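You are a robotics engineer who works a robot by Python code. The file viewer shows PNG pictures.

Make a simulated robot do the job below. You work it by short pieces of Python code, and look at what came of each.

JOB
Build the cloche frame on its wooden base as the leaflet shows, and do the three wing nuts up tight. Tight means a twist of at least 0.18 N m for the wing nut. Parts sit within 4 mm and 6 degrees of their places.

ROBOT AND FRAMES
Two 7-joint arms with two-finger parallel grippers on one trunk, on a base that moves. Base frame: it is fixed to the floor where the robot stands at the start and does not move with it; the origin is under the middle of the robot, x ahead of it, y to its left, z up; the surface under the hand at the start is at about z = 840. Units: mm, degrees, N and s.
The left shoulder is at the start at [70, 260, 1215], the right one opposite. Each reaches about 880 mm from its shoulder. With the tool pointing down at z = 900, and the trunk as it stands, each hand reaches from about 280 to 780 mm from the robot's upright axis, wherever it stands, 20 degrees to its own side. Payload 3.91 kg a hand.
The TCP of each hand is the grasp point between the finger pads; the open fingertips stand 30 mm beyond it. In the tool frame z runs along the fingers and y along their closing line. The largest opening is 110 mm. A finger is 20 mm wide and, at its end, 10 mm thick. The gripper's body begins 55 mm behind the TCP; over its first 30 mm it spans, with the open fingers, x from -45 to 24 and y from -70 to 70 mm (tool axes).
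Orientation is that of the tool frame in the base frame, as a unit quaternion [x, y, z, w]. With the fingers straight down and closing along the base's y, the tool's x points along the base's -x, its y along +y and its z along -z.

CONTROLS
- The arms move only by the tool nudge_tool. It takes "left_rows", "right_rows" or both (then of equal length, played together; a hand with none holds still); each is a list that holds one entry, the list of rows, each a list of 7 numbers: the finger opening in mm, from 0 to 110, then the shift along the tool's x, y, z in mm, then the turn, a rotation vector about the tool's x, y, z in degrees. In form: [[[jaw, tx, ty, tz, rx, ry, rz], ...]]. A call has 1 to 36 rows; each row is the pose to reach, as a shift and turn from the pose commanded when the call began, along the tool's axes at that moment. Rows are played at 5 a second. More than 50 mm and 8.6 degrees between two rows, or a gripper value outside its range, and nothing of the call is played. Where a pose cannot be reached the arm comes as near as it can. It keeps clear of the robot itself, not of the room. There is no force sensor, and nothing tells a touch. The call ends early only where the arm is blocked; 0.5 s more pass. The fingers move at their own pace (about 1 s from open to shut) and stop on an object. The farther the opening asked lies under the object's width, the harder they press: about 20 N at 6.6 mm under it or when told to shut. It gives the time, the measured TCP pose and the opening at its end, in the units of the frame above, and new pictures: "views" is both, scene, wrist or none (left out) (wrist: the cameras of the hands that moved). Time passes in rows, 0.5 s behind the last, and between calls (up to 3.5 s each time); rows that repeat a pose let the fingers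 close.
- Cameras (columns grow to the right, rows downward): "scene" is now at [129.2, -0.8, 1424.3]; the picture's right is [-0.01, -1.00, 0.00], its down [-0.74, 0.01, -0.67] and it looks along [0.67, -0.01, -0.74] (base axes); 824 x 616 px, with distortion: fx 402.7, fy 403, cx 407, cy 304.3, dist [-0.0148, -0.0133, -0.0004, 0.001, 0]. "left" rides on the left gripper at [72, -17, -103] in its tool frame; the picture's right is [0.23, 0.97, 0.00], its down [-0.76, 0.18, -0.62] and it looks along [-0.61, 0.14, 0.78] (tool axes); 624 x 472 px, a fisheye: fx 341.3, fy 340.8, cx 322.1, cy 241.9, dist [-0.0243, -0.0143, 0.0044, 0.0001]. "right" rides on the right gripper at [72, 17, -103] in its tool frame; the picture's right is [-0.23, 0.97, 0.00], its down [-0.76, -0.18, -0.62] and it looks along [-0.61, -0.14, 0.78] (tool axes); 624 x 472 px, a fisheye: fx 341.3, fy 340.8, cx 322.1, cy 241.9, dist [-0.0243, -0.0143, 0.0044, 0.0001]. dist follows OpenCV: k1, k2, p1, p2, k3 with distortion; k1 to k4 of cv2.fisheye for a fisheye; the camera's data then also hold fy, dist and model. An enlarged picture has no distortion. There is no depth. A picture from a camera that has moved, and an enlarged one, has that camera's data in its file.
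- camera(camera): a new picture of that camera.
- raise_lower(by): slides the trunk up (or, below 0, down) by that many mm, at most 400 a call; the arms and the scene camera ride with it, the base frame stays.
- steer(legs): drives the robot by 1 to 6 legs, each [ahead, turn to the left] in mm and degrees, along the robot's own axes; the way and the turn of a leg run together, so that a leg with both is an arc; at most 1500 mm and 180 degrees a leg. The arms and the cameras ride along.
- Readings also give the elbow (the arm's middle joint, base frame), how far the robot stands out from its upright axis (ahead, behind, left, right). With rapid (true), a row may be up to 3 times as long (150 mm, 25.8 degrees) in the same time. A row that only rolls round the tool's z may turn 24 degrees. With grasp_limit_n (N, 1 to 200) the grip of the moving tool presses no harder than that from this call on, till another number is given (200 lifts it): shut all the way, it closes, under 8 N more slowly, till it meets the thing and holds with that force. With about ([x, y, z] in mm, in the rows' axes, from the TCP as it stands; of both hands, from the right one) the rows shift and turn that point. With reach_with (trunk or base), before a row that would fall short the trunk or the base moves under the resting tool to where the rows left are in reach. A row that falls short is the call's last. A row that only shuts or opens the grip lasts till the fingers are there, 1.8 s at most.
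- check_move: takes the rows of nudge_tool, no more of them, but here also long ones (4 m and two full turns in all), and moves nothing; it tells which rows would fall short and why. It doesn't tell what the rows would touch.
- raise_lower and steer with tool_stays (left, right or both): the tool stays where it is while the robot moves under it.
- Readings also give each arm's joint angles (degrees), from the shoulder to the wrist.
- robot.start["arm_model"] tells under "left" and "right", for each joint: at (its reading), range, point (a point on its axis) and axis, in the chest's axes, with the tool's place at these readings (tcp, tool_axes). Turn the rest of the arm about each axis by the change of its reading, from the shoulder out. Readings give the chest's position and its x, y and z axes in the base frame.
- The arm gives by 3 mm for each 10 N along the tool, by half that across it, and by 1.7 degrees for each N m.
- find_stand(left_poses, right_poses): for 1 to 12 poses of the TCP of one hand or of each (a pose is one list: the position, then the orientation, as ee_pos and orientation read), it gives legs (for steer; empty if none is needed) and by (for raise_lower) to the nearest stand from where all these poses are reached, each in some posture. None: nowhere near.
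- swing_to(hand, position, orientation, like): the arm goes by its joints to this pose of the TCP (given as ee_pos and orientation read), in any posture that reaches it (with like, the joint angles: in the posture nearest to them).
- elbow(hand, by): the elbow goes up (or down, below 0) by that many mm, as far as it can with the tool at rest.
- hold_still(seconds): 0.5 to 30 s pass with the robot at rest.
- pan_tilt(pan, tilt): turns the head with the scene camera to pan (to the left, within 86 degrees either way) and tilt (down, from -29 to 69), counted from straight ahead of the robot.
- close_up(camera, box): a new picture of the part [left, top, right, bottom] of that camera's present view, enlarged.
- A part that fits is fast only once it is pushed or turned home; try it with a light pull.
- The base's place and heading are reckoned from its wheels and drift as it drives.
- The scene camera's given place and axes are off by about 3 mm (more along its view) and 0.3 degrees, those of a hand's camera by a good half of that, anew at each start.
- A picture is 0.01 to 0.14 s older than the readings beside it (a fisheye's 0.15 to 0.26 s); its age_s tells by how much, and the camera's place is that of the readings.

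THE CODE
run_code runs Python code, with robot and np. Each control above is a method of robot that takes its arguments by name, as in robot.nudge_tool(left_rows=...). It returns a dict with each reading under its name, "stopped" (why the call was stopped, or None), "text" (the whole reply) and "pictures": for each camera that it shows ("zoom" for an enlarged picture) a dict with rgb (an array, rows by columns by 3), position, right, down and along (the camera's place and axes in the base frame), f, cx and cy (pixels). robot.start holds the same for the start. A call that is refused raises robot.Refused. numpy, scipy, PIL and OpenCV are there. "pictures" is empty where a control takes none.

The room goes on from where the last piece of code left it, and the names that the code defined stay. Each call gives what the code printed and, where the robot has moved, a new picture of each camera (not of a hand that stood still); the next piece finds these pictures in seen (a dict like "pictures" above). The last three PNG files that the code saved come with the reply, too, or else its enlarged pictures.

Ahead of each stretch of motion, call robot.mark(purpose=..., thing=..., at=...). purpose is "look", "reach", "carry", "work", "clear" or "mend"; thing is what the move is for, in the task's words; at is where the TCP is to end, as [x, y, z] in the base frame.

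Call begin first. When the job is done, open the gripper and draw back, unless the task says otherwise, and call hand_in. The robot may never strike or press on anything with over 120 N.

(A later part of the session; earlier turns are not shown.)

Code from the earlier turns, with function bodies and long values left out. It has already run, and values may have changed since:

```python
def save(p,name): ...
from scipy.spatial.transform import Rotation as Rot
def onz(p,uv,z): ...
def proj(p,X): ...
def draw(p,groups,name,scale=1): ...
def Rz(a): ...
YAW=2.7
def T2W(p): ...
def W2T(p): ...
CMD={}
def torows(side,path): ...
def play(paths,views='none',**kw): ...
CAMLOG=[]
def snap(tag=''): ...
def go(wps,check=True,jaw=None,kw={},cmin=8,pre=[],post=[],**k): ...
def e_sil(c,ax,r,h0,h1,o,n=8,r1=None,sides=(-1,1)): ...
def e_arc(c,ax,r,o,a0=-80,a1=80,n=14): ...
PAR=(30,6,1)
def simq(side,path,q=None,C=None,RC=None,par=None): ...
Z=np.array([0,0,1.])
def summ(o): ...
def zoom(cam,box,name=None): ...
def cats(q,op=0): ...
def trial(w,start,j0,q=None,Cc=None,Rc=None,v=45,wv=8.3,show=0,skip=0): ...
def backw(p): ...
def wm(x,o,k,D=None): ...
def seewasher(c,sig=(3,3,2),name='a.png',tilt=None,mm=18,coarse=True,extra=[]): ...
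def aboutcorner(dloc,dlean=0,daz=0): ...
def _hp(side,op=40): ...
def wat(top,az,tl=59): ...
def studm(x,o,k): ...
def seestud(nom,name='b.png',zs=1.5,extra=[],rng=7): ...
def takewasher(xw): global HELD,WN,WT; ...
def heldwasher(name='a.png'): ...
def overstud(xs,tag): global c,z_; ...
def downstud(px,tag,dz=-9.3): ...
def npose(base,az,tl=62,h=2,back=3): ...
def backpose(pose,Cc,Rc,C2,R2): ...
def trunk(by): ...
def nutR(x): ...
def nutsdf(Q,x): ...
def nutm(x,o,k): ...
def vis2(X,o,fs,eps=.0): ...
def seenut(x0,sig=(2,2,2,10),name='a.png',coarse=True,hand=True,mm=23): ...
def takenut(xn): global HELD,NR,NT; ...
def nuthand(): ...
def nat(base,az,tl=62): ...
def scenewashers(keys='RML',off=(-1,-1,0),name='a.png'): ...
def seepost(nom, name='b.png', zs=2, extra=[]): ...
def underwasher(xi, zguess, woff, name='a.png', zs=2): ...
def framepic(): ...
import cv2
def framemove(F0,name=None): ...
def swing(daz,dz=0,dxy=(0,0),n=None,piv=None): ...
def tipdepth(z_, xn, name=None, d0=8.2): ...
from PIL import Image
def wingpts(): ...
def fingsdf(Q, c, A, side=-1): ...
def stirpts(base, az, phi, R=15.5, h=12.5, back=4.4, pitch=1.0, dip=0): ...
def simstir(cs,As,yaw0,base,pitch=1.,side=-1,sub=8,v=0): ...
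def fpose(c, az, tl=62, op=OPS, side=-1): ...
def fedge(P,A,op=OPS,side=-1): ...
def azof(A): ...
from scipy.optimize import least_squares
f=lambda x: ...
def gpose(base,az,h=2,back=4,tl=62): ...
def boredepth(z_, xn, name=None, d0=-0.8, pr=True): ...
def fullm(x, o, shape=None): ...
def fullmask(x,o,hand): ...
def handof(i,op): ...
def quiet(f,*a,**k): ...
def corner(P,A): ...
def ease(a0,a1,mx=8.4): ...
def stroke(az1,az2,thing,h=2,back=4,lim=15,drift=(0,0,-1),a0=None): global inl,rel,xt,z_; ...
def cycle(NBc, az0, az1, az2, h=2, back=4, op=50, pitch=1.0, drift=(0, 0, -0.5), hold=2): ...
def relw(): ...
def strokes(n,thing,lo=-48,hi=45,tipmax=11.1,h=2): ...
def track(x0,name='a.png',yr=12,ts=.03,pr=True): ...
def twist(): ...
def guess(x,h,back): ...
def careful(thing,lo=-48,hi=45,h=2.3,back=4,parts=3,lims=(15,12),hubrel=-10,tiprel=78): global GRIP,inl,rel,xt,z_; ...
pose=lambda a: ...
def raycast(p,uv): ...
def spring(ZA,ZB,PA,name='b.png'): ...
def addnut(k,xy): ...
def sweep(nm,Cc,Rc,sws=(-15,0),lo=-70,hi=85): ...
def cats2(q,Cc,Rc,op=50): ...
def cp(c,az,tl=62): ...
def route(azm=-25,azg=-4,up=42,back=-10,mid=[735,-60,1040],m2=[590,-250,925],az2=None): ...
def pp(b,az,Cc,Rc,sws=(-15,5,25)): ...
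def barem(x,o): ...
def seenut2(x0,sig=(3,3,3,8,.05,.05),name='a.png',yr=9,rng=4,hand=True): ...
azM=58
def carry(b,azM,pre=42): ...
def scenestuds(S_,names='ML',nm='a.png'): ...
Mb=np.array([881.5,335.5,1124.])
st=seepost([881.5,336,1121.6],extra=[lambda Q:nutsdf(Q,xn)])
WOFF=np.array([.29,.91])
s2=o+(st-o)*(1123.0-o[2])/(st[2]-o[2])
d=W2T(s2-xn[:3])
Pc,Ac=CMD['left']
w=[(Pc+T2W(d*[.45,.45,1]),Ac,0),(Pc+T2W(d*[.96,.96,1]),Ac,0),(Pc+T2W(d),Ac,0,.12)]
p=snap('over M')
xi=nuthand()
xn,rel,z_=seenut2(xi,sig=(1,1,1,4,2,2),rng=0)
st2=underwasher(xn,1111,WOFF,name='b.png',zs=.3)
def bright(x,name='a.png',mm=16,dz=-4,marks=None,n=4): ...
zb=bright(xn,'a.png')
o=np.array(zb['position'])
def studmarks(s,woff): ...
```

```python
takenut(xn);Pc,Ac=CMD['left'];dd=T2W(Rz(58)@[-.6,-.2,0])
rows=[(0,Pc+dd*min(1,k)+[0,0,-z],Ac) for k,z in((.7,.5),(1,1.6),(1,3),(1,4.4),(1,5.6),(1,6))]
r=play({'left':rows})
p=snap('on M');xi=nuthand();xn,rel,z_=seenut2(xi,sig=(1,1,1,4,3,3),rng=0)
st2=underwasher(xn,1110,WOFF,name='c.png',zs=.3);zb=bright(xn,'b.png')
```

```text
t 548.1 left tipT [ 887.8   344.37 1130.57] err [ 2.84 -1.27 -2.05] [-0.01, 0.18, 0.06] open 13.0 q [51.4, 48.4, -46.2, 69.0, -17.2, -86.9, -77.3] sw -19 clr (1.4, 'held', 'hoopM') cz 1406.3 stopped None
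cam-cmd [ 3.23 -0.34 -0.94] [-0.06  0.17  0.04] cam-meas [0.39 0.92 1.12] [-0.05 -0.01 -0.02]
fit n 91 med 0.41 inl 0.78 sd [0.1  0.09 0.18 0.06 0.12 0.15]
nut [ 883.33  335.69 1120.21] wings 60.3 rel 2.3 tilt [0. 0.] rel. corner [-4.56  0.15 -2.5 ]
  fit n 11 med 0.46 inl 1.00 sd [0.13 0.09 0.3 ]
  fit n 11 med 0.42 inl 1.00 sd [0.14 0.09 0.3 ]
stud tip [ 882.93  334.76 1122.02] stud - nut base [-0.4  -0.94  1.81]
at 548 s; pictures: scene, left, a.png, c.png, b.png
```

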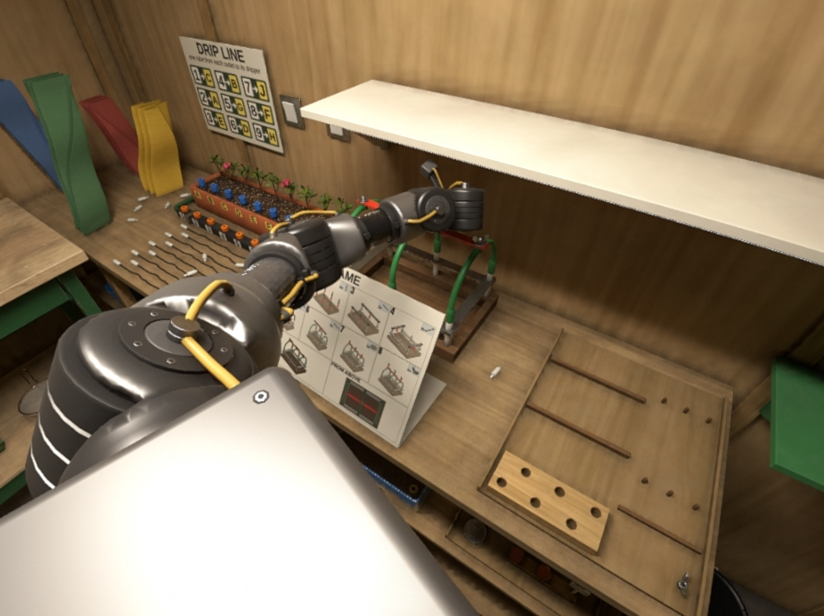

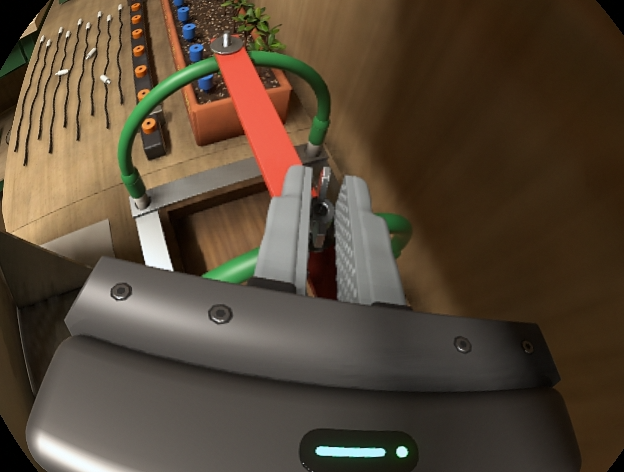

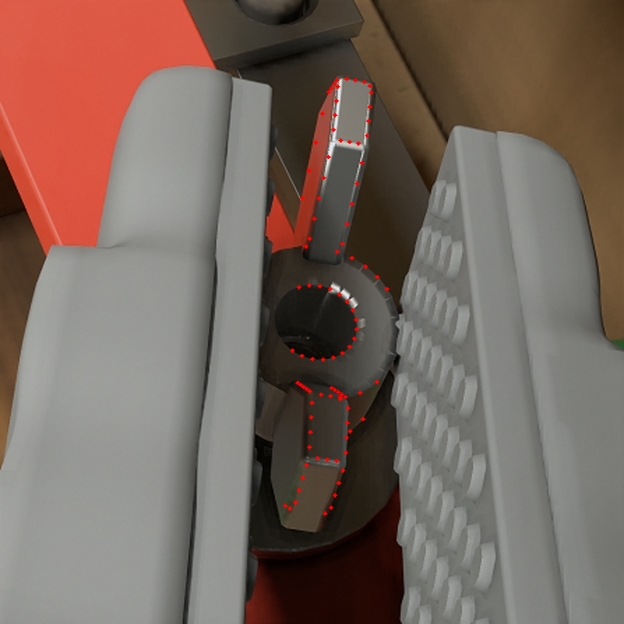

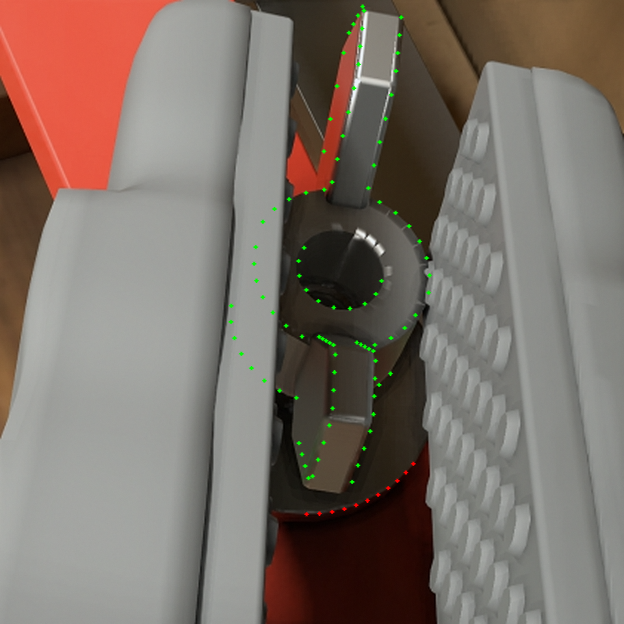

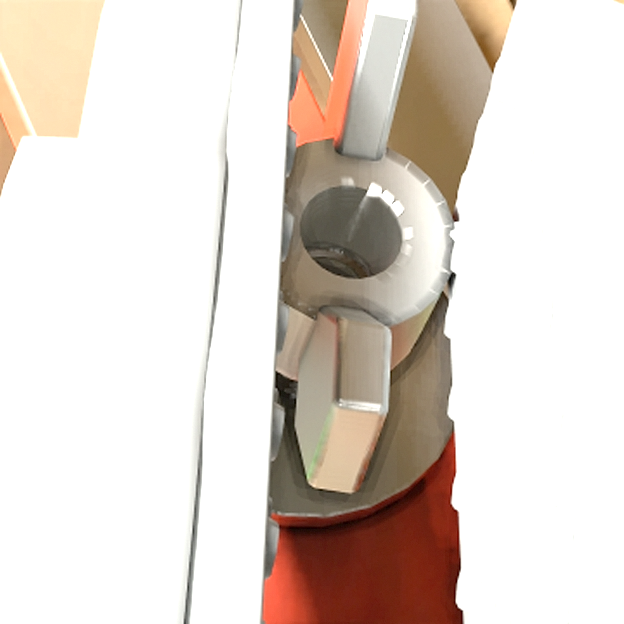

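```python
pa,pb=CAMLOG[-2][-1],CAMLOG[-1][-1]
def lkpt(pa,pb,u,w=21):
    g=lambda p:cv2.resize(cv2.cvtColor(p['rgb'],cv2.COLOR_RGB2GRAY),None,fx=3,fy=3,interpolation=cv2.INTER_CUBIC)
    u3=(np.array(u,np.float32).reshape(-1,1,2)+.5)*3-.5;v,ok,e=cv2.calcOpticalFlowPyrLK(g(pa),g(pb),u3,None,winSize=(w*3,w*3),maxLevel=3);return (v[:,0]+.5)/3-.5
U=np.array([[227,46],[142,200],[316,150],[150,128],[200,140],[105,80],[62,73],[205,85]]);V=lkpt(pa,pb,U);print(V-U)
zz=[1110,945,945,860,900,845,845,965];X=np.array([onz(pa,u.astype(float),z) for u,z in zip(U,zz)]);P=CAMLOG[-2][1]
def f(x):
    R=Rot.from_rotvec(np.radians(x[3:])).as_matrix();return np.r_[((proj(pa,(X-P-x[:3])@R+P)-V)/.15).ravel(),x[3:]/.15,x[:2]/1.]
s=least_squares(f,np.zeros(6));print(W2T(s.x[:3]),s.x[3:],s.fun.round(1),np.sqrt(np.diag(np.linalg.inv(s.jac.T@s.jac))))
print(pa.get('age_s'),pb.get('age_s'))
```

```text
[[ 0.   -3.91]
 [-0.88 -1.61]
 [ 0.78 -1.71]
 [-0.8  -1.67]
 [ 0.1  -1.39]
 [-0.43 -1.22]
 [-0.43 -1.06]
 [-0.23 -2.9 ]]
[ 0.2   0.49 -4.23] [-0.01  0.05 -0.  ] [ 0.1 -0.8 -0.3  0.6  0.3 -1.3  2.3  1.  -2.  -2.3 -0.3 -1.  -0.7 -0.9  0.6  4.7 -0.1  0.3 -0.   0.2  0.5] [0.17 0.25 0.24 0.03 0.04 0.03]
0.186 0.192
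at 548 s; pictures: none, as the robot has not moved
```

```python
p=CAMLOG[-1][-1];c=xn[:3]+[0,0,5];u=proj(p,c);h=6.5*p['f']/np.linalg.norm(c-p['position']);L_=[zoom('left',[u[0]-h,u[1]-h,u[0]+h,u[1]+h]) for _ in range(8)];zc=dict(L_[0])
a=np.mean([l['rgb'].astype(float) for l in L_],0);zc['rgb']=(np.clip((a/55.)**.9,0,1)*255).astype(np.uint8);save(zc,'a.png');o=np.array(zc['position'])
B=xn[:3];draw(zc,[np.vstack([e_arc(B+[0,0,1.2],Z,1.97,o,-180,170,36)[0]]),np.vstack([e_arc(B+[0,0,.3],Z,3.2,o,-180,170,36)[0],e_arc(B+[0,0,8.9],Z,3.3,o,-180,170,36)[0]])],'b.png')
```

```text
at 548 s; pictures: a.png, b.png
```

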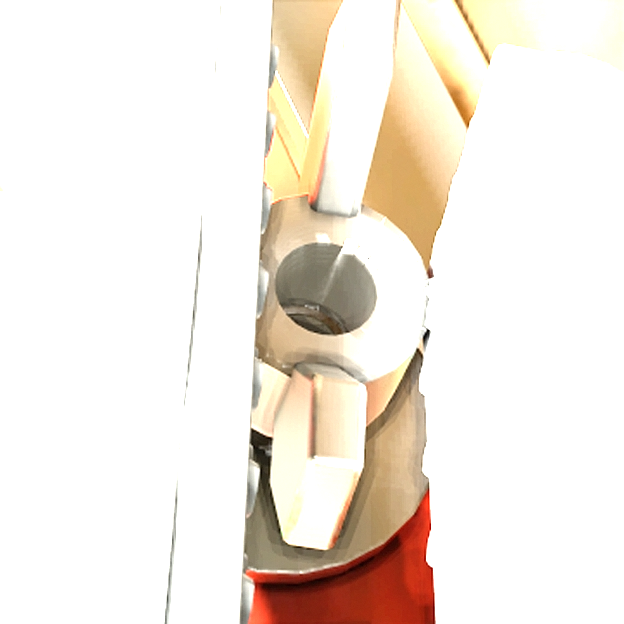

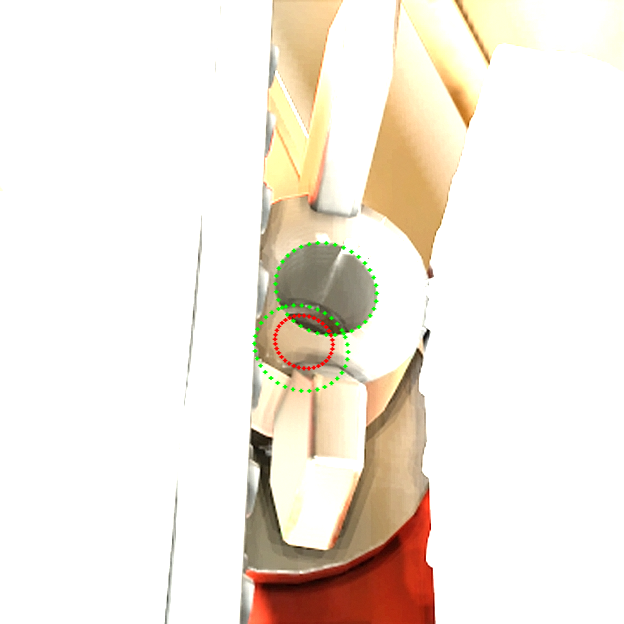

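```python
a2=(np.clip((a/60.)**.9,0,1)*255).astype(np.uint8);crop=cv2.resize(a2[230:370,255:395],None,fx=6,fy=6,interpolation=cv2.INTER_CUBIC);c2=crop.copy()
for X_,col in((e_arc(B+[0,0,1.2],Z,1.97,o,-180,170,36)[0],(255,0,0)),(e_arc(B+[0,0,.3],Z,3.2,o,-180,170,36)[0],(0,255,0)),(e_arc(B+[0,0,8.9],Z,3.3,o,-180,170,36)[0],(0,255,0))):
    for u_ in proj(zc,X_):cv2.circle(c2,(int((u_[0]-255+.5)*6),int((u_[1]-230+.5)*6)),3,col,-1)
Image.fromarray(np.hstack([crop,c2])).save('a.png')
```

```text
at 548 s; pictures: a.png
```

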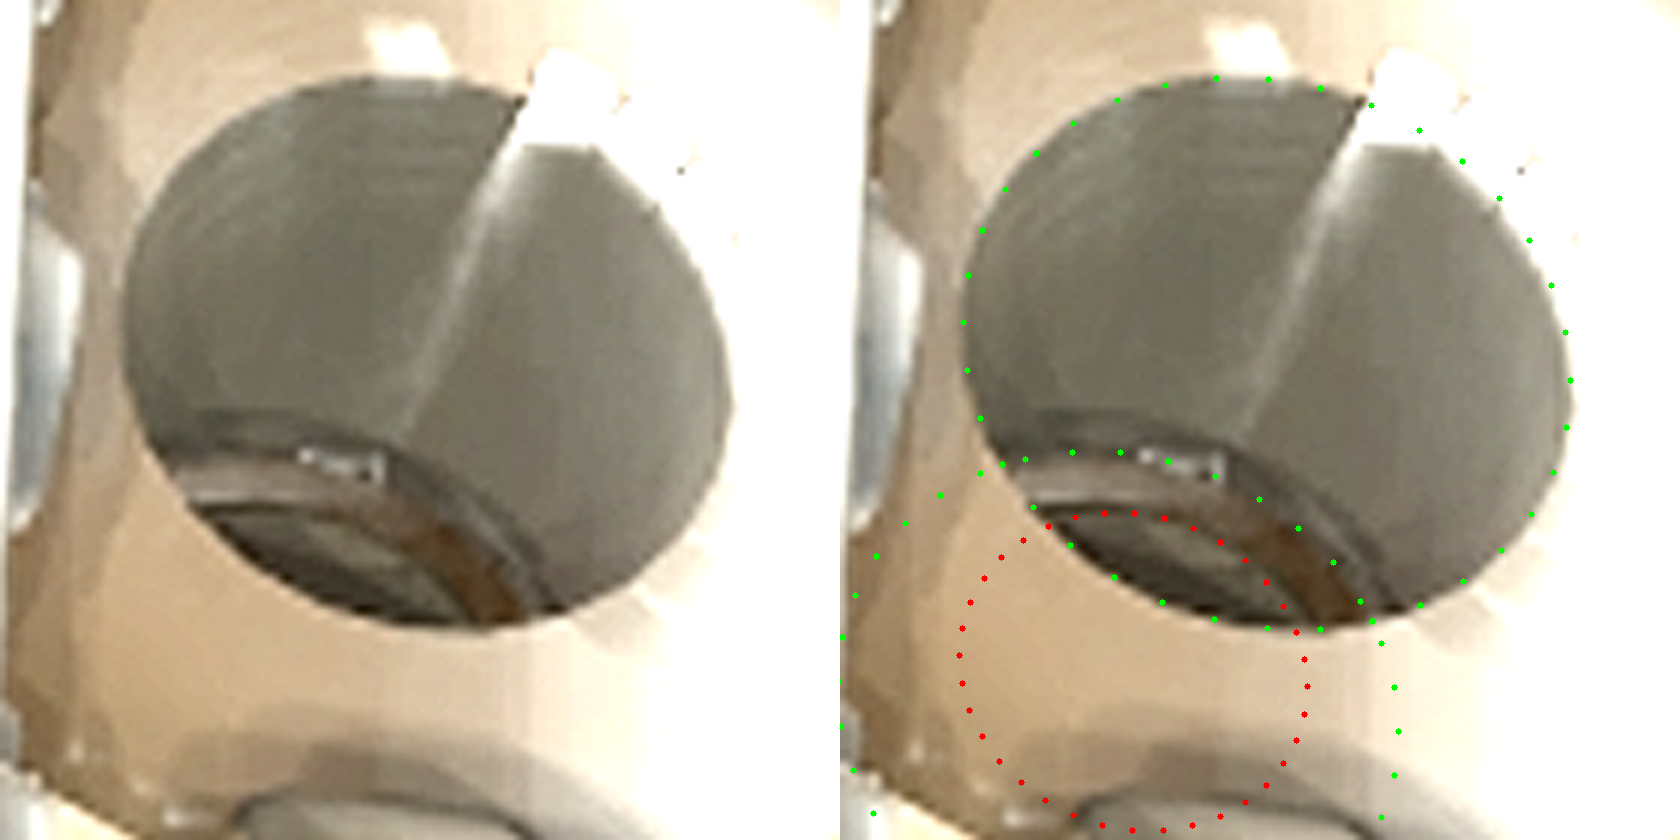

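```python
def moved(i=-2,j=-1,U=None,zz=None):
    pa,pb=CAMLOG[i][-1],CAMLOG[j][-1];P=CAMLOG[i][1];X=REFX;U=proj(pa,X);V=lkpt(pa,pb,U);X=np.array([onz(pa,u,z) for u,z in zip(U,X[:,2])])
    f=lambda x:np.r_[((proj(pa,(X-P-x[:3])@Rot.from_rotvec(np.radians(x[3:])).as_matrix()+P)-V)/.15).ravel(),x[3:]/.15,x[:2]/1.]
    s=least_squares(f,np.zeros(6),loss='soft_l1');print('hand moved',W2T(s.x[:3]),s.x[3:]);return s.x
REFX=X.copy()
Pc,Ac=CMD['left'];dd=T2W(Rz(58)@[-.8,0,0])
rows=[(0,Pc+dd*k+[0,0,-z],Ac) for k,z in((.7,0),(1,.3),(1,1.3),(1,2.2),(1,2.5))]
r=play({'left':rows})
p=snap('on M');moved();xi=nuthand();xn,rel,z_=seenut2(xi,sig=(1,1,1,4,3,3),rng=0)
zb=bright(xn,'b.png')
```

```text
t 549.3 left tipT [ 887.84  345.07 1128.47] err [ 3.3   0.11 -1.65] [-0.01, 0.18, 0.06] open 13.0 q [51.3, 48.4, -46.4, 68.9, -17.0, -86.7, -77.1] sw -19 clr (1.4, 'held', 'hoopM') cz 1406.3 stopped None
cam-cmd [ 2.66  0.95 -1.45] [-0.1   0.16 -0.05] cam-meas [-0.64  0.84  0.2 ] [-0.08 -0.02 -0.11]
hand moved [-0.23 -0.68 -2.68] [-0.05 -0.03 -0.  ]
fit n 91 med 0.27 inl 0.81 sd [0.09 0.09 0.17 0.06 0.12 0.14]
nut [ 882.39  336.26 1117.17] wings 60.3 rel 2.3 tilt [-0.   0.1] rel. corner [-4.57  0.1  -2.51]
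at 549 s; pictures: scene, a.png, b.png
```

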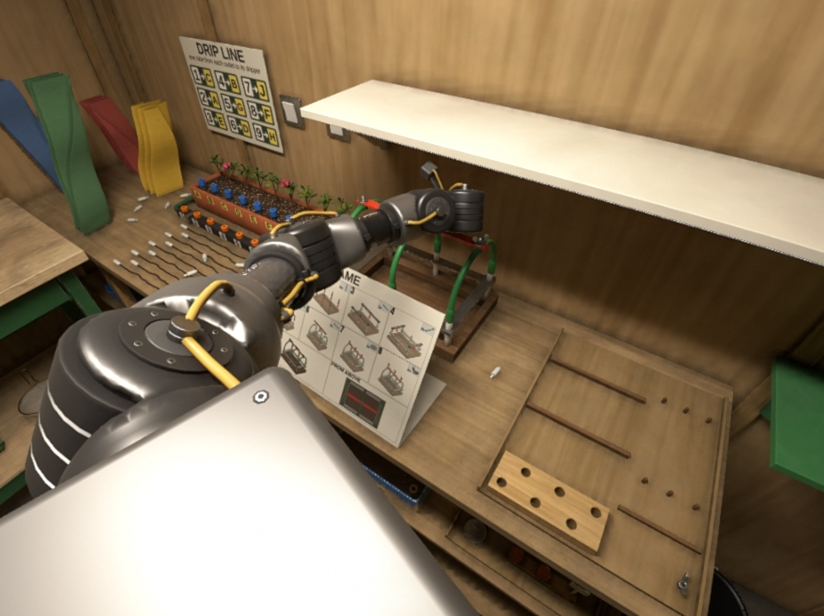

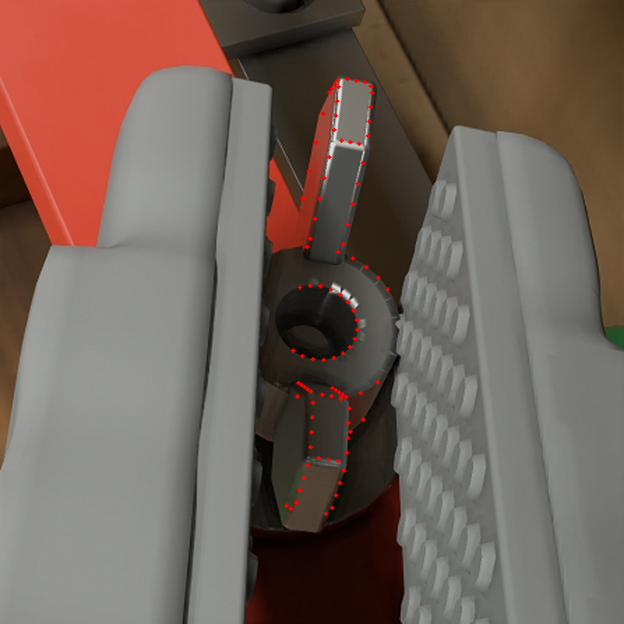

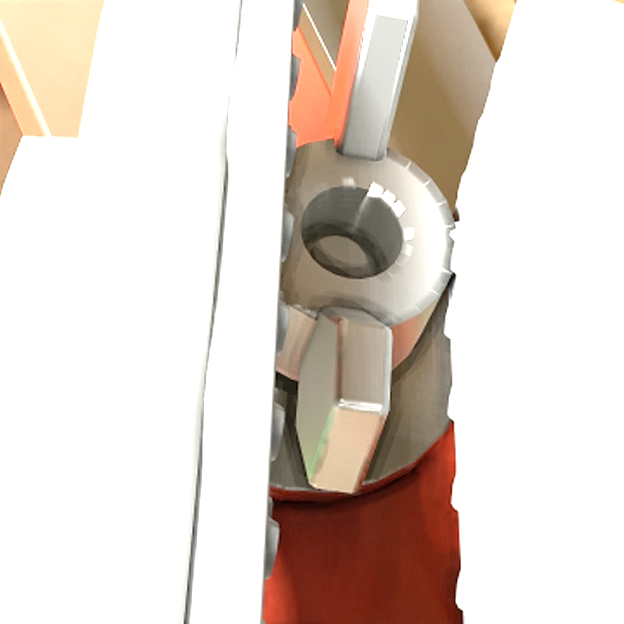

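```python
Pc,Ac=CMD['left']
r=play({'left':[(0,Pc+[0,0,-z],Ac) for z in(1.2,2.6,3.7,4.1)]})
p=snap('on M');moved();x0=np.r_[nuthand(),8.,0,0];x0[2]+=.8
xt,rel,inl,z_=track(x0,yr=0,ts=1.5);boredepth(z_,xt[:6],d0=xt[6]-8.9);zb=bright(xt,'b.png')
```

```text
t 550.1 left tipT [ 886.27  345.19 1125.4 ] err [ 1.6   0.29 -0.65] [-0.08, -0.09, -0.1] open 13.0 q [51.2, 48.4, -47.0, 68.8, -16.7, -86.5, -76.7] sw -19 clr (1.3, 'held', 'hoopM') cz 1406.4 stopped None
cam-cmd [ 2.1  -1.55  0.96] [ 0.08 -0.09  0.  ] cam-meas [ 0.5  -1.84  1.62] [ 0.16 -0.    0.11]
hand moved [-0.43 -0.52 -3.34] [ 0.02 -0.05 -0.01]
nut [ 881.97  333.81 1115.63] wings 60.3 rel 2.3 tilt [ 0.5 -0.4] tip 8.05 washer [-0.79  0.16] rel. corner [-4.56  0.05 -2.47] inl 0.82
  fit n 72 med 0.03 inl 0.99 sd [0.02 0.01 0.01 0.04 0.02 0.01]
bore r 3.31 tip above hub top -0.86 sideways -0.00 tip r 1.96
at 550 s; pictures: scene, a.png, b.png
```

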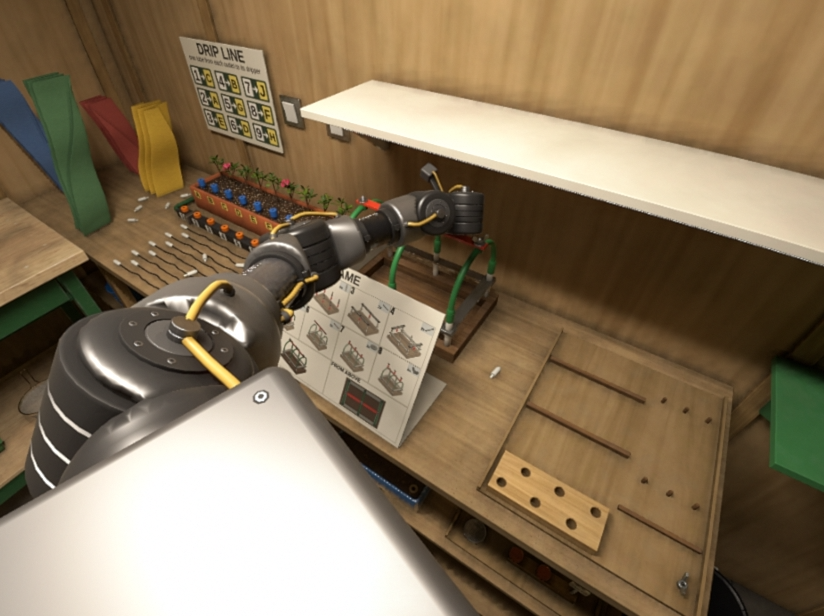

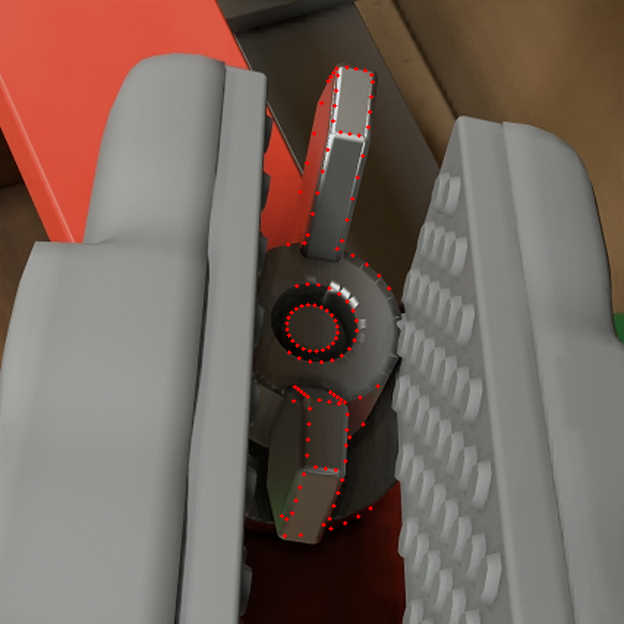

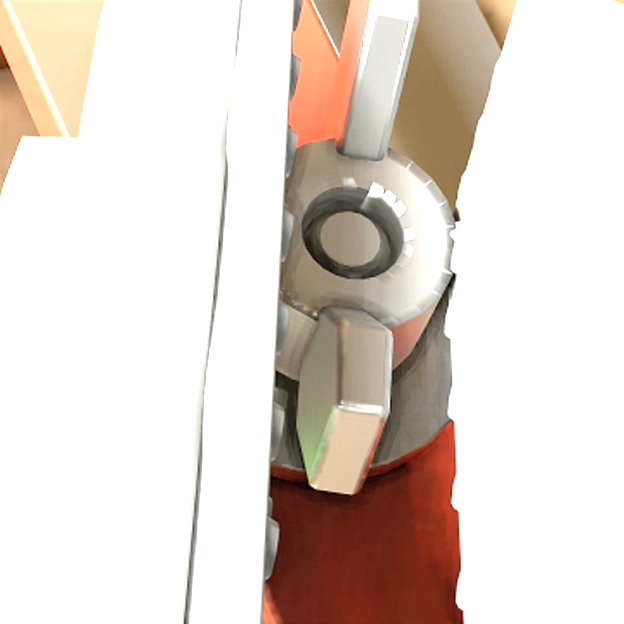

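```python
takenut(xt[:6]);HELD=None;GRIPW=36;TIP0=xt[6]+xt[3]/360;HIST=[(xt[3],xt[6])];START_M=xt.copy()
Pc,Ac=CMD['left'];a0=azof(Ac);NBc=corner(Pc,Ac)+rel;rl=rel@Rz(a0);print(NBc,rl)
off=Rz(a0)@[0,rl[1],0];lo,a2=-36,66
rows=[(0,*gpose(NBc-off+[0,0,(a-a0)/360],a,-rl[2],-rl[0])) for a in ease(a0,lo)];rows+=[(50,*rows[-1][1:])]
N2_=NBc+[0,0,(lo-a0)/360];rows+=[(50,*gpose(N2_+[0,0,.9*min(1,(a-lo)/20)],a,2.2,4)) for a in ease(lo,a2)]
ok=True
for par in(PAR,'th'):
    o_=simq('left',rows,None,None,None,par);print(len(rows),summ(o_),o_[-1][0].round(),cats(o_[-1][0],50),'|',cats(o_[13][0],50));ok&=min(x[2][0] for x in o_)>2
t=robot.check_move(left_rows=[torows('left',rows)])['text'];print(t);F0=framepic()
if ok and 'every row' in t:
    robot.mark(purpose='work',thing='second wing nut',at=list(map(float,rows[-1][1])))
    r=play({'left':rows});p=snap('stroke');save(p,'c.png')
    x0=guess(xt,2.2,4);x0[3]+=lo-a0;x0[6]+=.26;xt,rel,inl,z_=track(x0,yr=15,ts=.6);HIST.append((xt[3],xt[6]));framemove(F0)
```

```text
[ 879.83  335.33 1114.63] [-4.56  0.05 -2.47]
28 9fing/ridge e0 j6:23 dq12 sw-20 [ 54.  45. -48.  63. -13. -92. -77.] arm 20/lamp fing 15/ridge body 21/ridge cam 11/lamp | arm 58/shelf fing 9/ridge body 43/ridge cam 12/lamp
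28 9fing/ridge e0 j6:23 dq12 sw-18 [ 56.  45. -48.  61. -25. -91. -67.] arm 19/lamp fing 15/ridge body 21/ridge cam 11/lamp | arm 58/shelf fing 9/ridge body 43/ridge cam 12/lamp
every row is in reach
t 556.5 left tipT [ 885.25  345.07 1123.79] err [ 2.22  0.04 -2.72] [0.1, -0.19, -0.1] open 50.3 q [54.3, 44.7, -49.0, 62.1, -12.6, -91.1, -76.9] sw -20 clr (12.6, 'fing', 'ridge') cz 1405.9 stopped None
cam-cmd [ 1.85  1.21 -1.69] [ 0.06 -0.14 -0.24] cam-meas [-0.36  1.17  1.03] [-0.05  0.05 -0.13]
nut [ 882.81  334.71 1115.  ] wings -19.6 rel 94.7 tilt [ 0.8 -0.9] tip 8.30 washer [-0.34  0.58] rel. corner [-5.24 -1.67 -0.82] inl 0.83
shift in scene picture, mm (right,down): L washer [ 0.1 -0.8] near right post [ 0.46 -0.23] base corner [ 0.2  -0.42] fixed ref [ 0.47 -0.18]
at 557 s; pictures: scene, left, c.png, a.png
```

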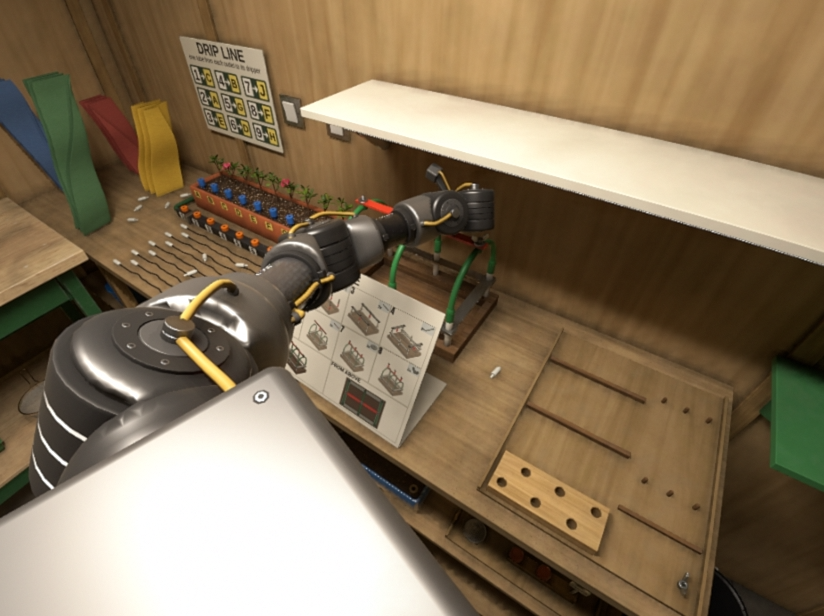

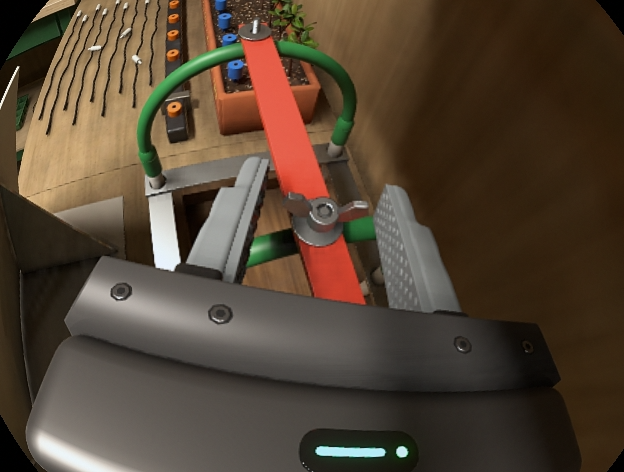

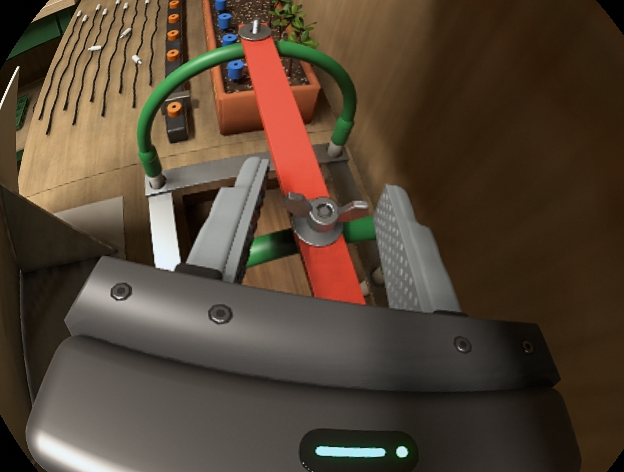

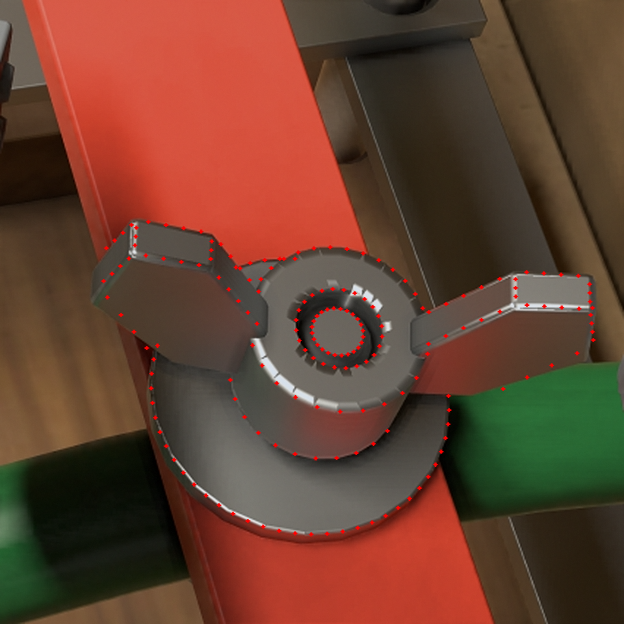

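```python
def stroke(az1,az2,thing,h=2,back=4,lim=15,drift=(0,0,-.3),a0=None):
    global xt,rel,inl,z_
    NBc=corner(*CMD['left'])+rel;a0=azof(CMD['left'][1]) if a0 is None else a0
    rows,N2=cycle(NBc,a0,az1,az2,h,back,drift=drift)
    for par in(PAR,'th'):
        o_=simq('left',rows,None,None,None,par);m=min((x[2] for x in o_),key=lambda x:x[0])
        if m[0]<1.5 or max(x[1] for x in o_)>1:print(summ(o_));raise RuntimeError('not clear')
    t=robot.check_move(left_rows=[torows('left',rows)])['text']
    if 'every row' not in t:raise RuntimeError(t)
    robot.mark(purpose='work',thing=thing,at=list(map(float,rows[-1][1])))
    r=play({'left':rows},grasp_limit_n=lim)
    if r['stopped']:raise RuntimeError('stopped')
    p=quiet(snap,'stroke')[0];save(p,'c.png')
    x0=guess(xt,h,back);x0[3]+=az1-a0+6;x0[6]=TIP0-x0[3]/360;y0=xt[3]
    xt,rel,inl,z_=track(x0,yr=24,ts=.5 if x0[6]<10.3 else .03);HIST.append((xt[3],xt[6]));print('turned %.1f of %.1f; tip by count %.2f'%(y0-xt[3],a0-az1,TIP0-xt[3]/360))
    return y0-xt[3],a0-az1
def strokes(n,thing,lo=-48,hi=45,tipmax=11.1,h=2.2):
    for i in range(n):
        a0=azof(CMD['left'][1]);rw=relw();tips=rw>45
        if not(70<=rw<=97 or -17<=rw<=18):print('wings slanted',rw);return False
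        if TIP0-xt[3]/360+(a0-lo)/360>tipmax:print('near the seat');return False
        az2=min(hi,lo+rw+(10 if tips else 180-78))
        did,want=stroke(lo,az2,thing,h=h,lim=15 if tips else 20)
        if abs(did-want)>8 or inl<.72 or np.abs(rel@Rz(az2)-[-4,0,-h]).max()>3:print('look');return False
    return True
strokes(3,'second wing nut',lo=-32,hi=66);framemove(F0)
```

```text
t 564.3 left tipT [ 886.02  343.14 1125.21] err [ 2.04  0.   -2.23] [-0.21, 0.1, -0.16] open 49.8 q [54.4, 44.3, -48.5, 62.0, -12.1, -91.2, -77.9] sw -21 clr (12.0, 'cam', 'lamp') cz 1406.0 stopped None
nut [ 881.94  334.57 1114.19] wings -115.3 rel -1.1 tilt [0.2 0.3] tip 8.59 washer [-0.05  0.65] rel. corner [-4.06  1.27 -2.54] inl 0.88
turned 95.7 of 98.0; tip by count 8.54
t 572.3 left tipT [ 884.37  344.4  1125.67] err [ 1.69  0.71 -1.22] [-0.06, 0.12, 0.07] open 50.1 q [54.2, 44.3, -48.8, 61.9, -10.5, -91.4, -79.2] sw -21 clr (12.8, 'fing', 'ridge') cz 1406.5 stopped None
nut [ 882.48  334.65 1115.48] wings -213.5 rel 80.2 tilt [ 0.1 -0.8] tip 8.82 washer [-0.56  0.72] rel. corner [-3.41 -0.9  -1.41] inl 0.84
turned 98.3 of 98.0; tip by count 8.82
t 579.7 left tipT [ 886.91  343.09 1125.96] err [ 1.95 -0.37 -1.54] [0.13, 0.06, 0.24] open 50.5 q [50.6, 47.8, -47.3, 68.8, -9.9, -87.2, -82.5] sw -20 clr (11.3, 'fing', 'ridge') cz 1406.9 stopped None
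nut [ 881.58  334.11 1112.98] wings -308.9 rel -7.5 tilt [0.6 0.2] tip 9.12 washer [0.18 0.61] rel. corner [-4.72  1.25 -2.9 ] inl 0.86
turned 95.3 of 98.0; tip by count 9.08
shift in scene picture, mm (right,down): L washer [-0.2   0.28] near right post [-0.14  0.54] base corner [-0.39  0.26] fixed ref [-0.04  0.39]
at 580 s; pictures: scene, left, c.png, a.png
```

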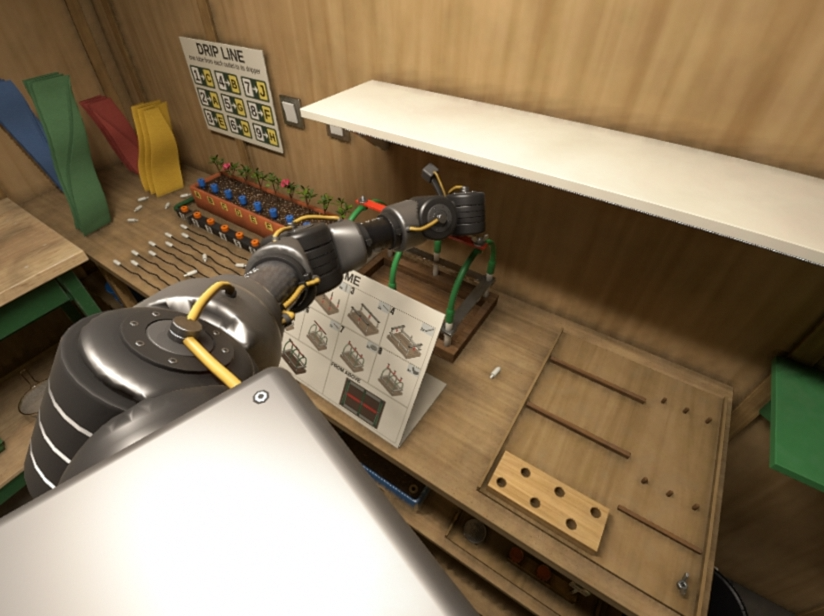

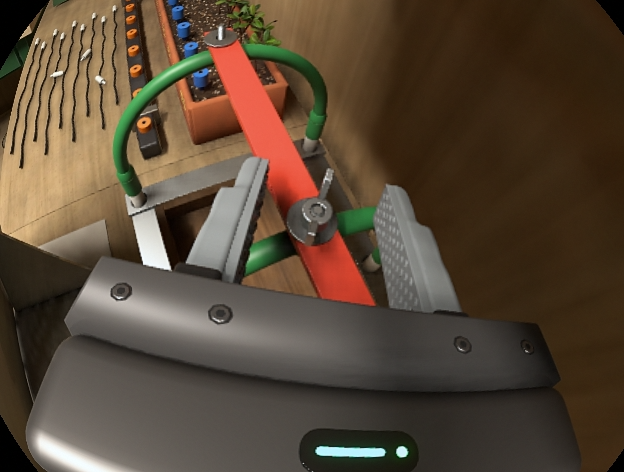

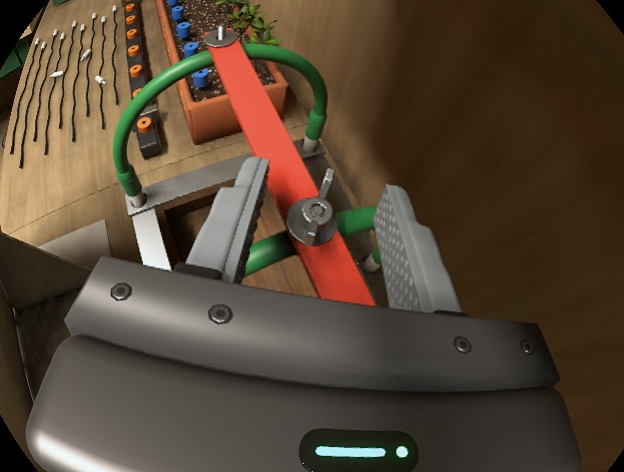

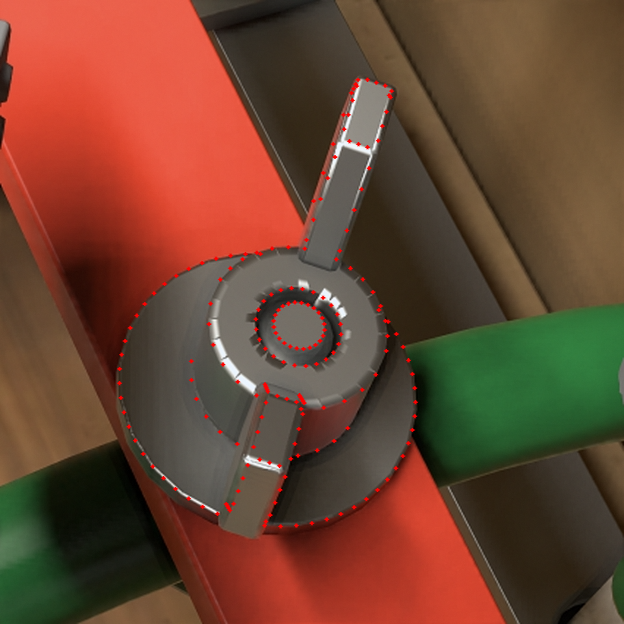

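```python
strokes(6,'second wing nut',lo=-32,hi=66);framemove(F0);Hh=np.array(HIST);print((Hh[:,1]+Hh[:,0]/360).round(2),TIP0)
```

```text
t 587.4 left tipT [ 885.96  345.14 1123.72] err [ 3.03  1.44 -2.79] [0.07, 0.14, -0.06] open 49.8 q [51.9, 45.9, -48.2, 65.5, -6.8, -89.5, -83.5] sw -21 clr (11.4, 'fing', 'ridge') cz 1406.7 stopped None
nut [ 880.59  333.62 1113.56] wings -402.5 rel 74.9 tilt [-0.1 -0.8] tip 9.34 washer [-0.51  0.78] rel. corner [-4.18 -1.27 -1.88] inl 0.82
turned 93.6 of 90.5; tip by count 9.34
t 594.8 left tipT [ 887.47  341.37 1126.37] err [ 1.91 -0.77 -0.15] [-0.0, 0.18, -0.17] open 50.0 q [47.3, 50.2, -44.8, 73.4, -9.2, -83.4, -85.9] sw -20 clr (10.0, 'fing', 'ridge') cz 1406.0 stopped None
nut [ 882.6   334.14 1114.79] wings -496.3 rel -9.0 tilt [-0.6 -0.8] tip 9.63 washer [-0.51  0.42] rel. corner [-3.02  1.15 -1.89] inl 0.87
turned 93.8 of 94.7; tip by count 9.60
t 602.0 left tipT [ 885.76  344.82 1125.35] err [ 1.98  0.45 -1.22] [0.06, 0.46, 0.14] open 49.8 q [50.9, 46.7, -47.7, 67.1, -4.9, -88.8, -86.3] sw -22 clr (12.1, 'fing', 'ridge') cz 1406.5 stopped None
nut [ 882.58  334.18 1113.29] wings -582.1 rel 76.7 tilt [ 0.2 -0.7] tip 9.85 washer [-0.56  0.64] rel. corner [-4.57 -1.75 -3.21] inl 0.81
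turned 85.8 of 84.8; tip by count 9.84
t 609.3 left tipT [ 889.63  342.29 1124.07] err [ 3.41 -0.13 -1.25] [-0.03, 0.15, -0.29] open 50.6 q [47.6, 48.8, -45.4, 71.6, -3.1, -84.7, -90.5] sw -22 clr (8.3, 'fing', 'ridge') cz 1405.8 stopped None
nut [ 882.28  333.08 1113.55] wings -673.1 rel -8.0 tilt [0.9 0.3] tip 10.14 washer [-0.22  0.5 ] rel. corner [-4.34  1.69 -1.03] inl 0.85
turned 90.9 of 92.8; tip by count 10.09
t 617.0 left tipT [ 886.3   344.14 1124.33] err [ 2.89  0.44 -1.88] [-0.15, 0.09, 0.06] open 49.8 q [51.0, 46.0, -48.3, 66.5, 0.7, -89.4, -90.3] sw -23 clr (12.1, 'fing', 'ridge') cz 1406.0 stopped None
nut [ 881.72  334.23 1113.36] wings -762.4 rel 75.7 tilt [ 0.2 -0.8] tip 10.35 washer [-0.5  0.7] rel. corner [-4.1  -0.77 -3.09] inl 0.8
turned 89.3 of 87.0; tip by count 10.34
t 624.2 left tipT [ 888.    342.59 1122.4 ] err [ 2.58 -0.01 -2.73] [-0.04, 0.01, -0.07] open 50.2 q [46.2, 49.0, -45.1, 72.5, 1.7, -83.9, -94.9] sw -23 clr (7.6, 'fing', 'ridge') cz 1406.4 stopped None
nut [ 880.57  333.82 1111.38] wings -854.9 rel -8.6 tilt [ 0.4 -0.4] tip 10.63 washer [-0.45  0.6 ] rel. corner [-4.66  0.49 -1.83] inl 0.85
turned 92.6 of 93.9; tip by count 10.60
shift in scene picture, mm (right,down): L washer [-0.13  0.25] near right post [0.14 0.76] base corner [-0.2   0.49] fixed ref [0.07 0.62]
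[8.23 8.25 8.28 8.23 8.26 8.23 8.26 8.24 8.27 8.24 8.27] 8.229802354590396
at 624 s; pictures: scene, left, c.png, a.png
```

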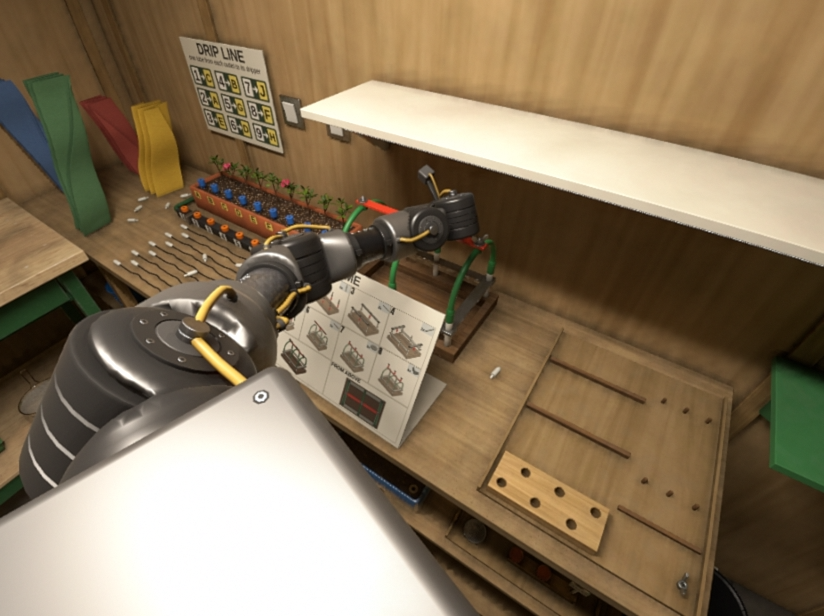

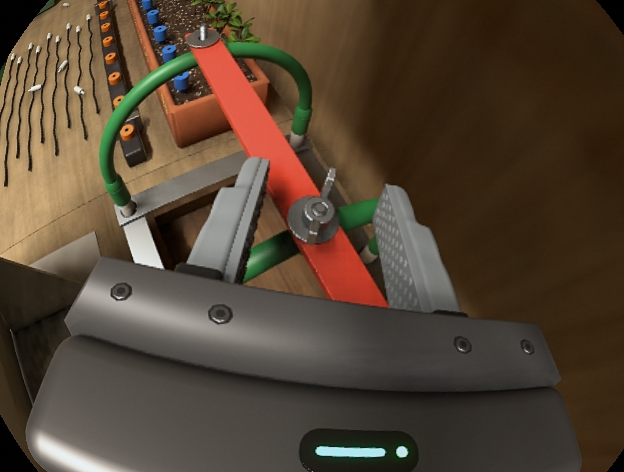

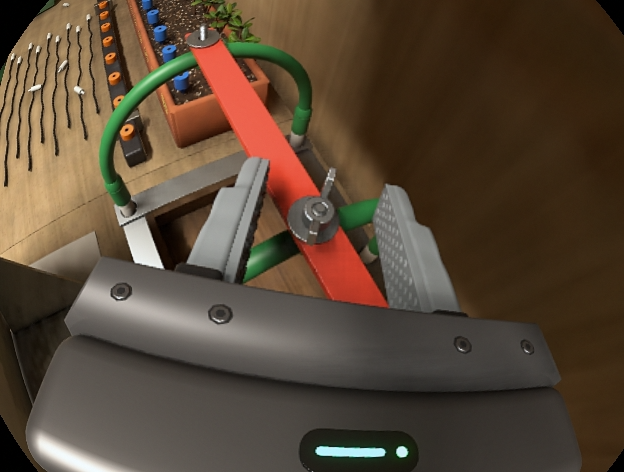

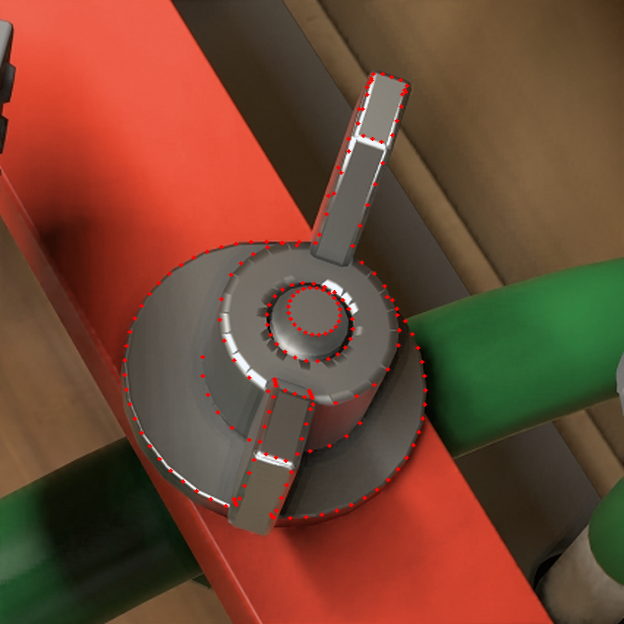

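```python
TIP0=8.25
if strokes(4,'second wing nut',lo=-32,hi=66,tipmax=11.8,h=2.4):
    rw=relw();print(rw,xt[3]-YAW)
    if -17<rw<5:stroke(-37,min(66,-37+rw+180-72),'second wing nut',h=2.4,lim=20)
framemove(F0)
```

```text
t 631.6 left tipT [ 886.17  343.87 1123.64] err [ 2.78  0.87 -1.85] [0.01, -0.08, 0.04] open 50.0 q [50.6, 46.0, -48.7, 66.8, 4.3, -89.1, -93.3] sw -24 clr (12.2, 'fing', 'ridge') cz 1405.8 stopped None
nut [ 882.82  334.95 1112.77] wings -943.0 rel 75.6 tilt [ 0.4 -1. ] tip 10.87 washer [-0.55  0.58] rel. corner [-2.7  -0.61 -2.6 ] inl 0.78
turned 88.1 of 85.7; tip by count 10.86
t 638.8 left tipT [ 887.5   344.13 1122.45] err [ 1.7   0.89 -2.6 ] [0.15, 0.11, -0.1] open 50.3 q [45.8, 48.8, -44.8, 72.5, 4.8, -83.8, -98.0] sw -24 clr (9.0, 'fing', 'ridge') cz 1406.3 stopped None
nut [ 882.14  335.52 1112.2 ] wings -1035.0 rel -8.6 tilt [0.7 0.4] tip 11.15 washer [-0.23  0.53] rel. corner [-4.6   0.35 -2.46] inl 0.84
turned 92.0 of 93.4; tip by count 11.12
t 646.3 left tipT [ 885.59  343.47 1123.13] err [ 1.63 -0.07 -1.6 ] [0.03, -0.0, -0.1] open 49.7 q [50.2, 45.6, -49.4, 66.4, 10.1, -88.8, -98.3] sw -24 clr (11.4, 'fing', 'ridge') cz 1406.3 stopped None
nut [ 882.92  333.87 1112.02] wings -1123.3 rel 75.3 tilt [-0.1 -0.7] tip 11.38 washer [-0.5   0.82] rel. corner [-4.37 -0.79 -2.42] inl 0.77
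turned 88.3 of 85.6; tip by count 11.36
t 653.4 left tipT [ 888.51  342.32 1122.51] err [ 2.82  0.16 -1.82] [-0.16, 0.19, -0.06] open 50.1 q [45.1, 48.2, -44.4, 72.6, 10.5, -83.6, -103.4] sw -25 clr (8.4, 'fing', 'ridge') cz 1406.6 stopped None
nut [ 882.14  333.8  1111.01] wings -1214.3 rel -7.7 tilt [0.7 0.4] tip 11.65 washer [-0.32  0.53] rel. corner [-3.55  0.47 -2.73] inl 0.85
turned 90.9 of 93.4; tip by count 11.62
-7.55489356218618 -1214.2765475770716
t 661.2 left tipT [ 885.5   342.4  1123.31] err [ 1.54 -1.24 -0.53] [0.06, 0.16, -0.03] open 49.7 q [51.1, 43.9, -51.0, 63.7, 18.5, -89.7, -104.6] sw -27 clr (10.6, 'fing', 'ridge') cz 1406.3 stopped None
nut [ 880.48  335.62 1111.11] wings -1307.3 rel 69.0 tilt [ 0.2 -0.6] tip 11.90 washer [-0.54  0.71] rel. corner [-3.43 -0.09 -2.53] inl 0.83
turned 93.0 of 90.3; tip by count 11.87
shift in scene picture, mm (right,down): L washer [-0.34 -0.76] near right post [ 0.26 -0.27] base corner [ 0.04 -0.53] fixed ref [ 0.26 -0.16]
at 661 s; pictures: scene, left, c.png, a.png
```

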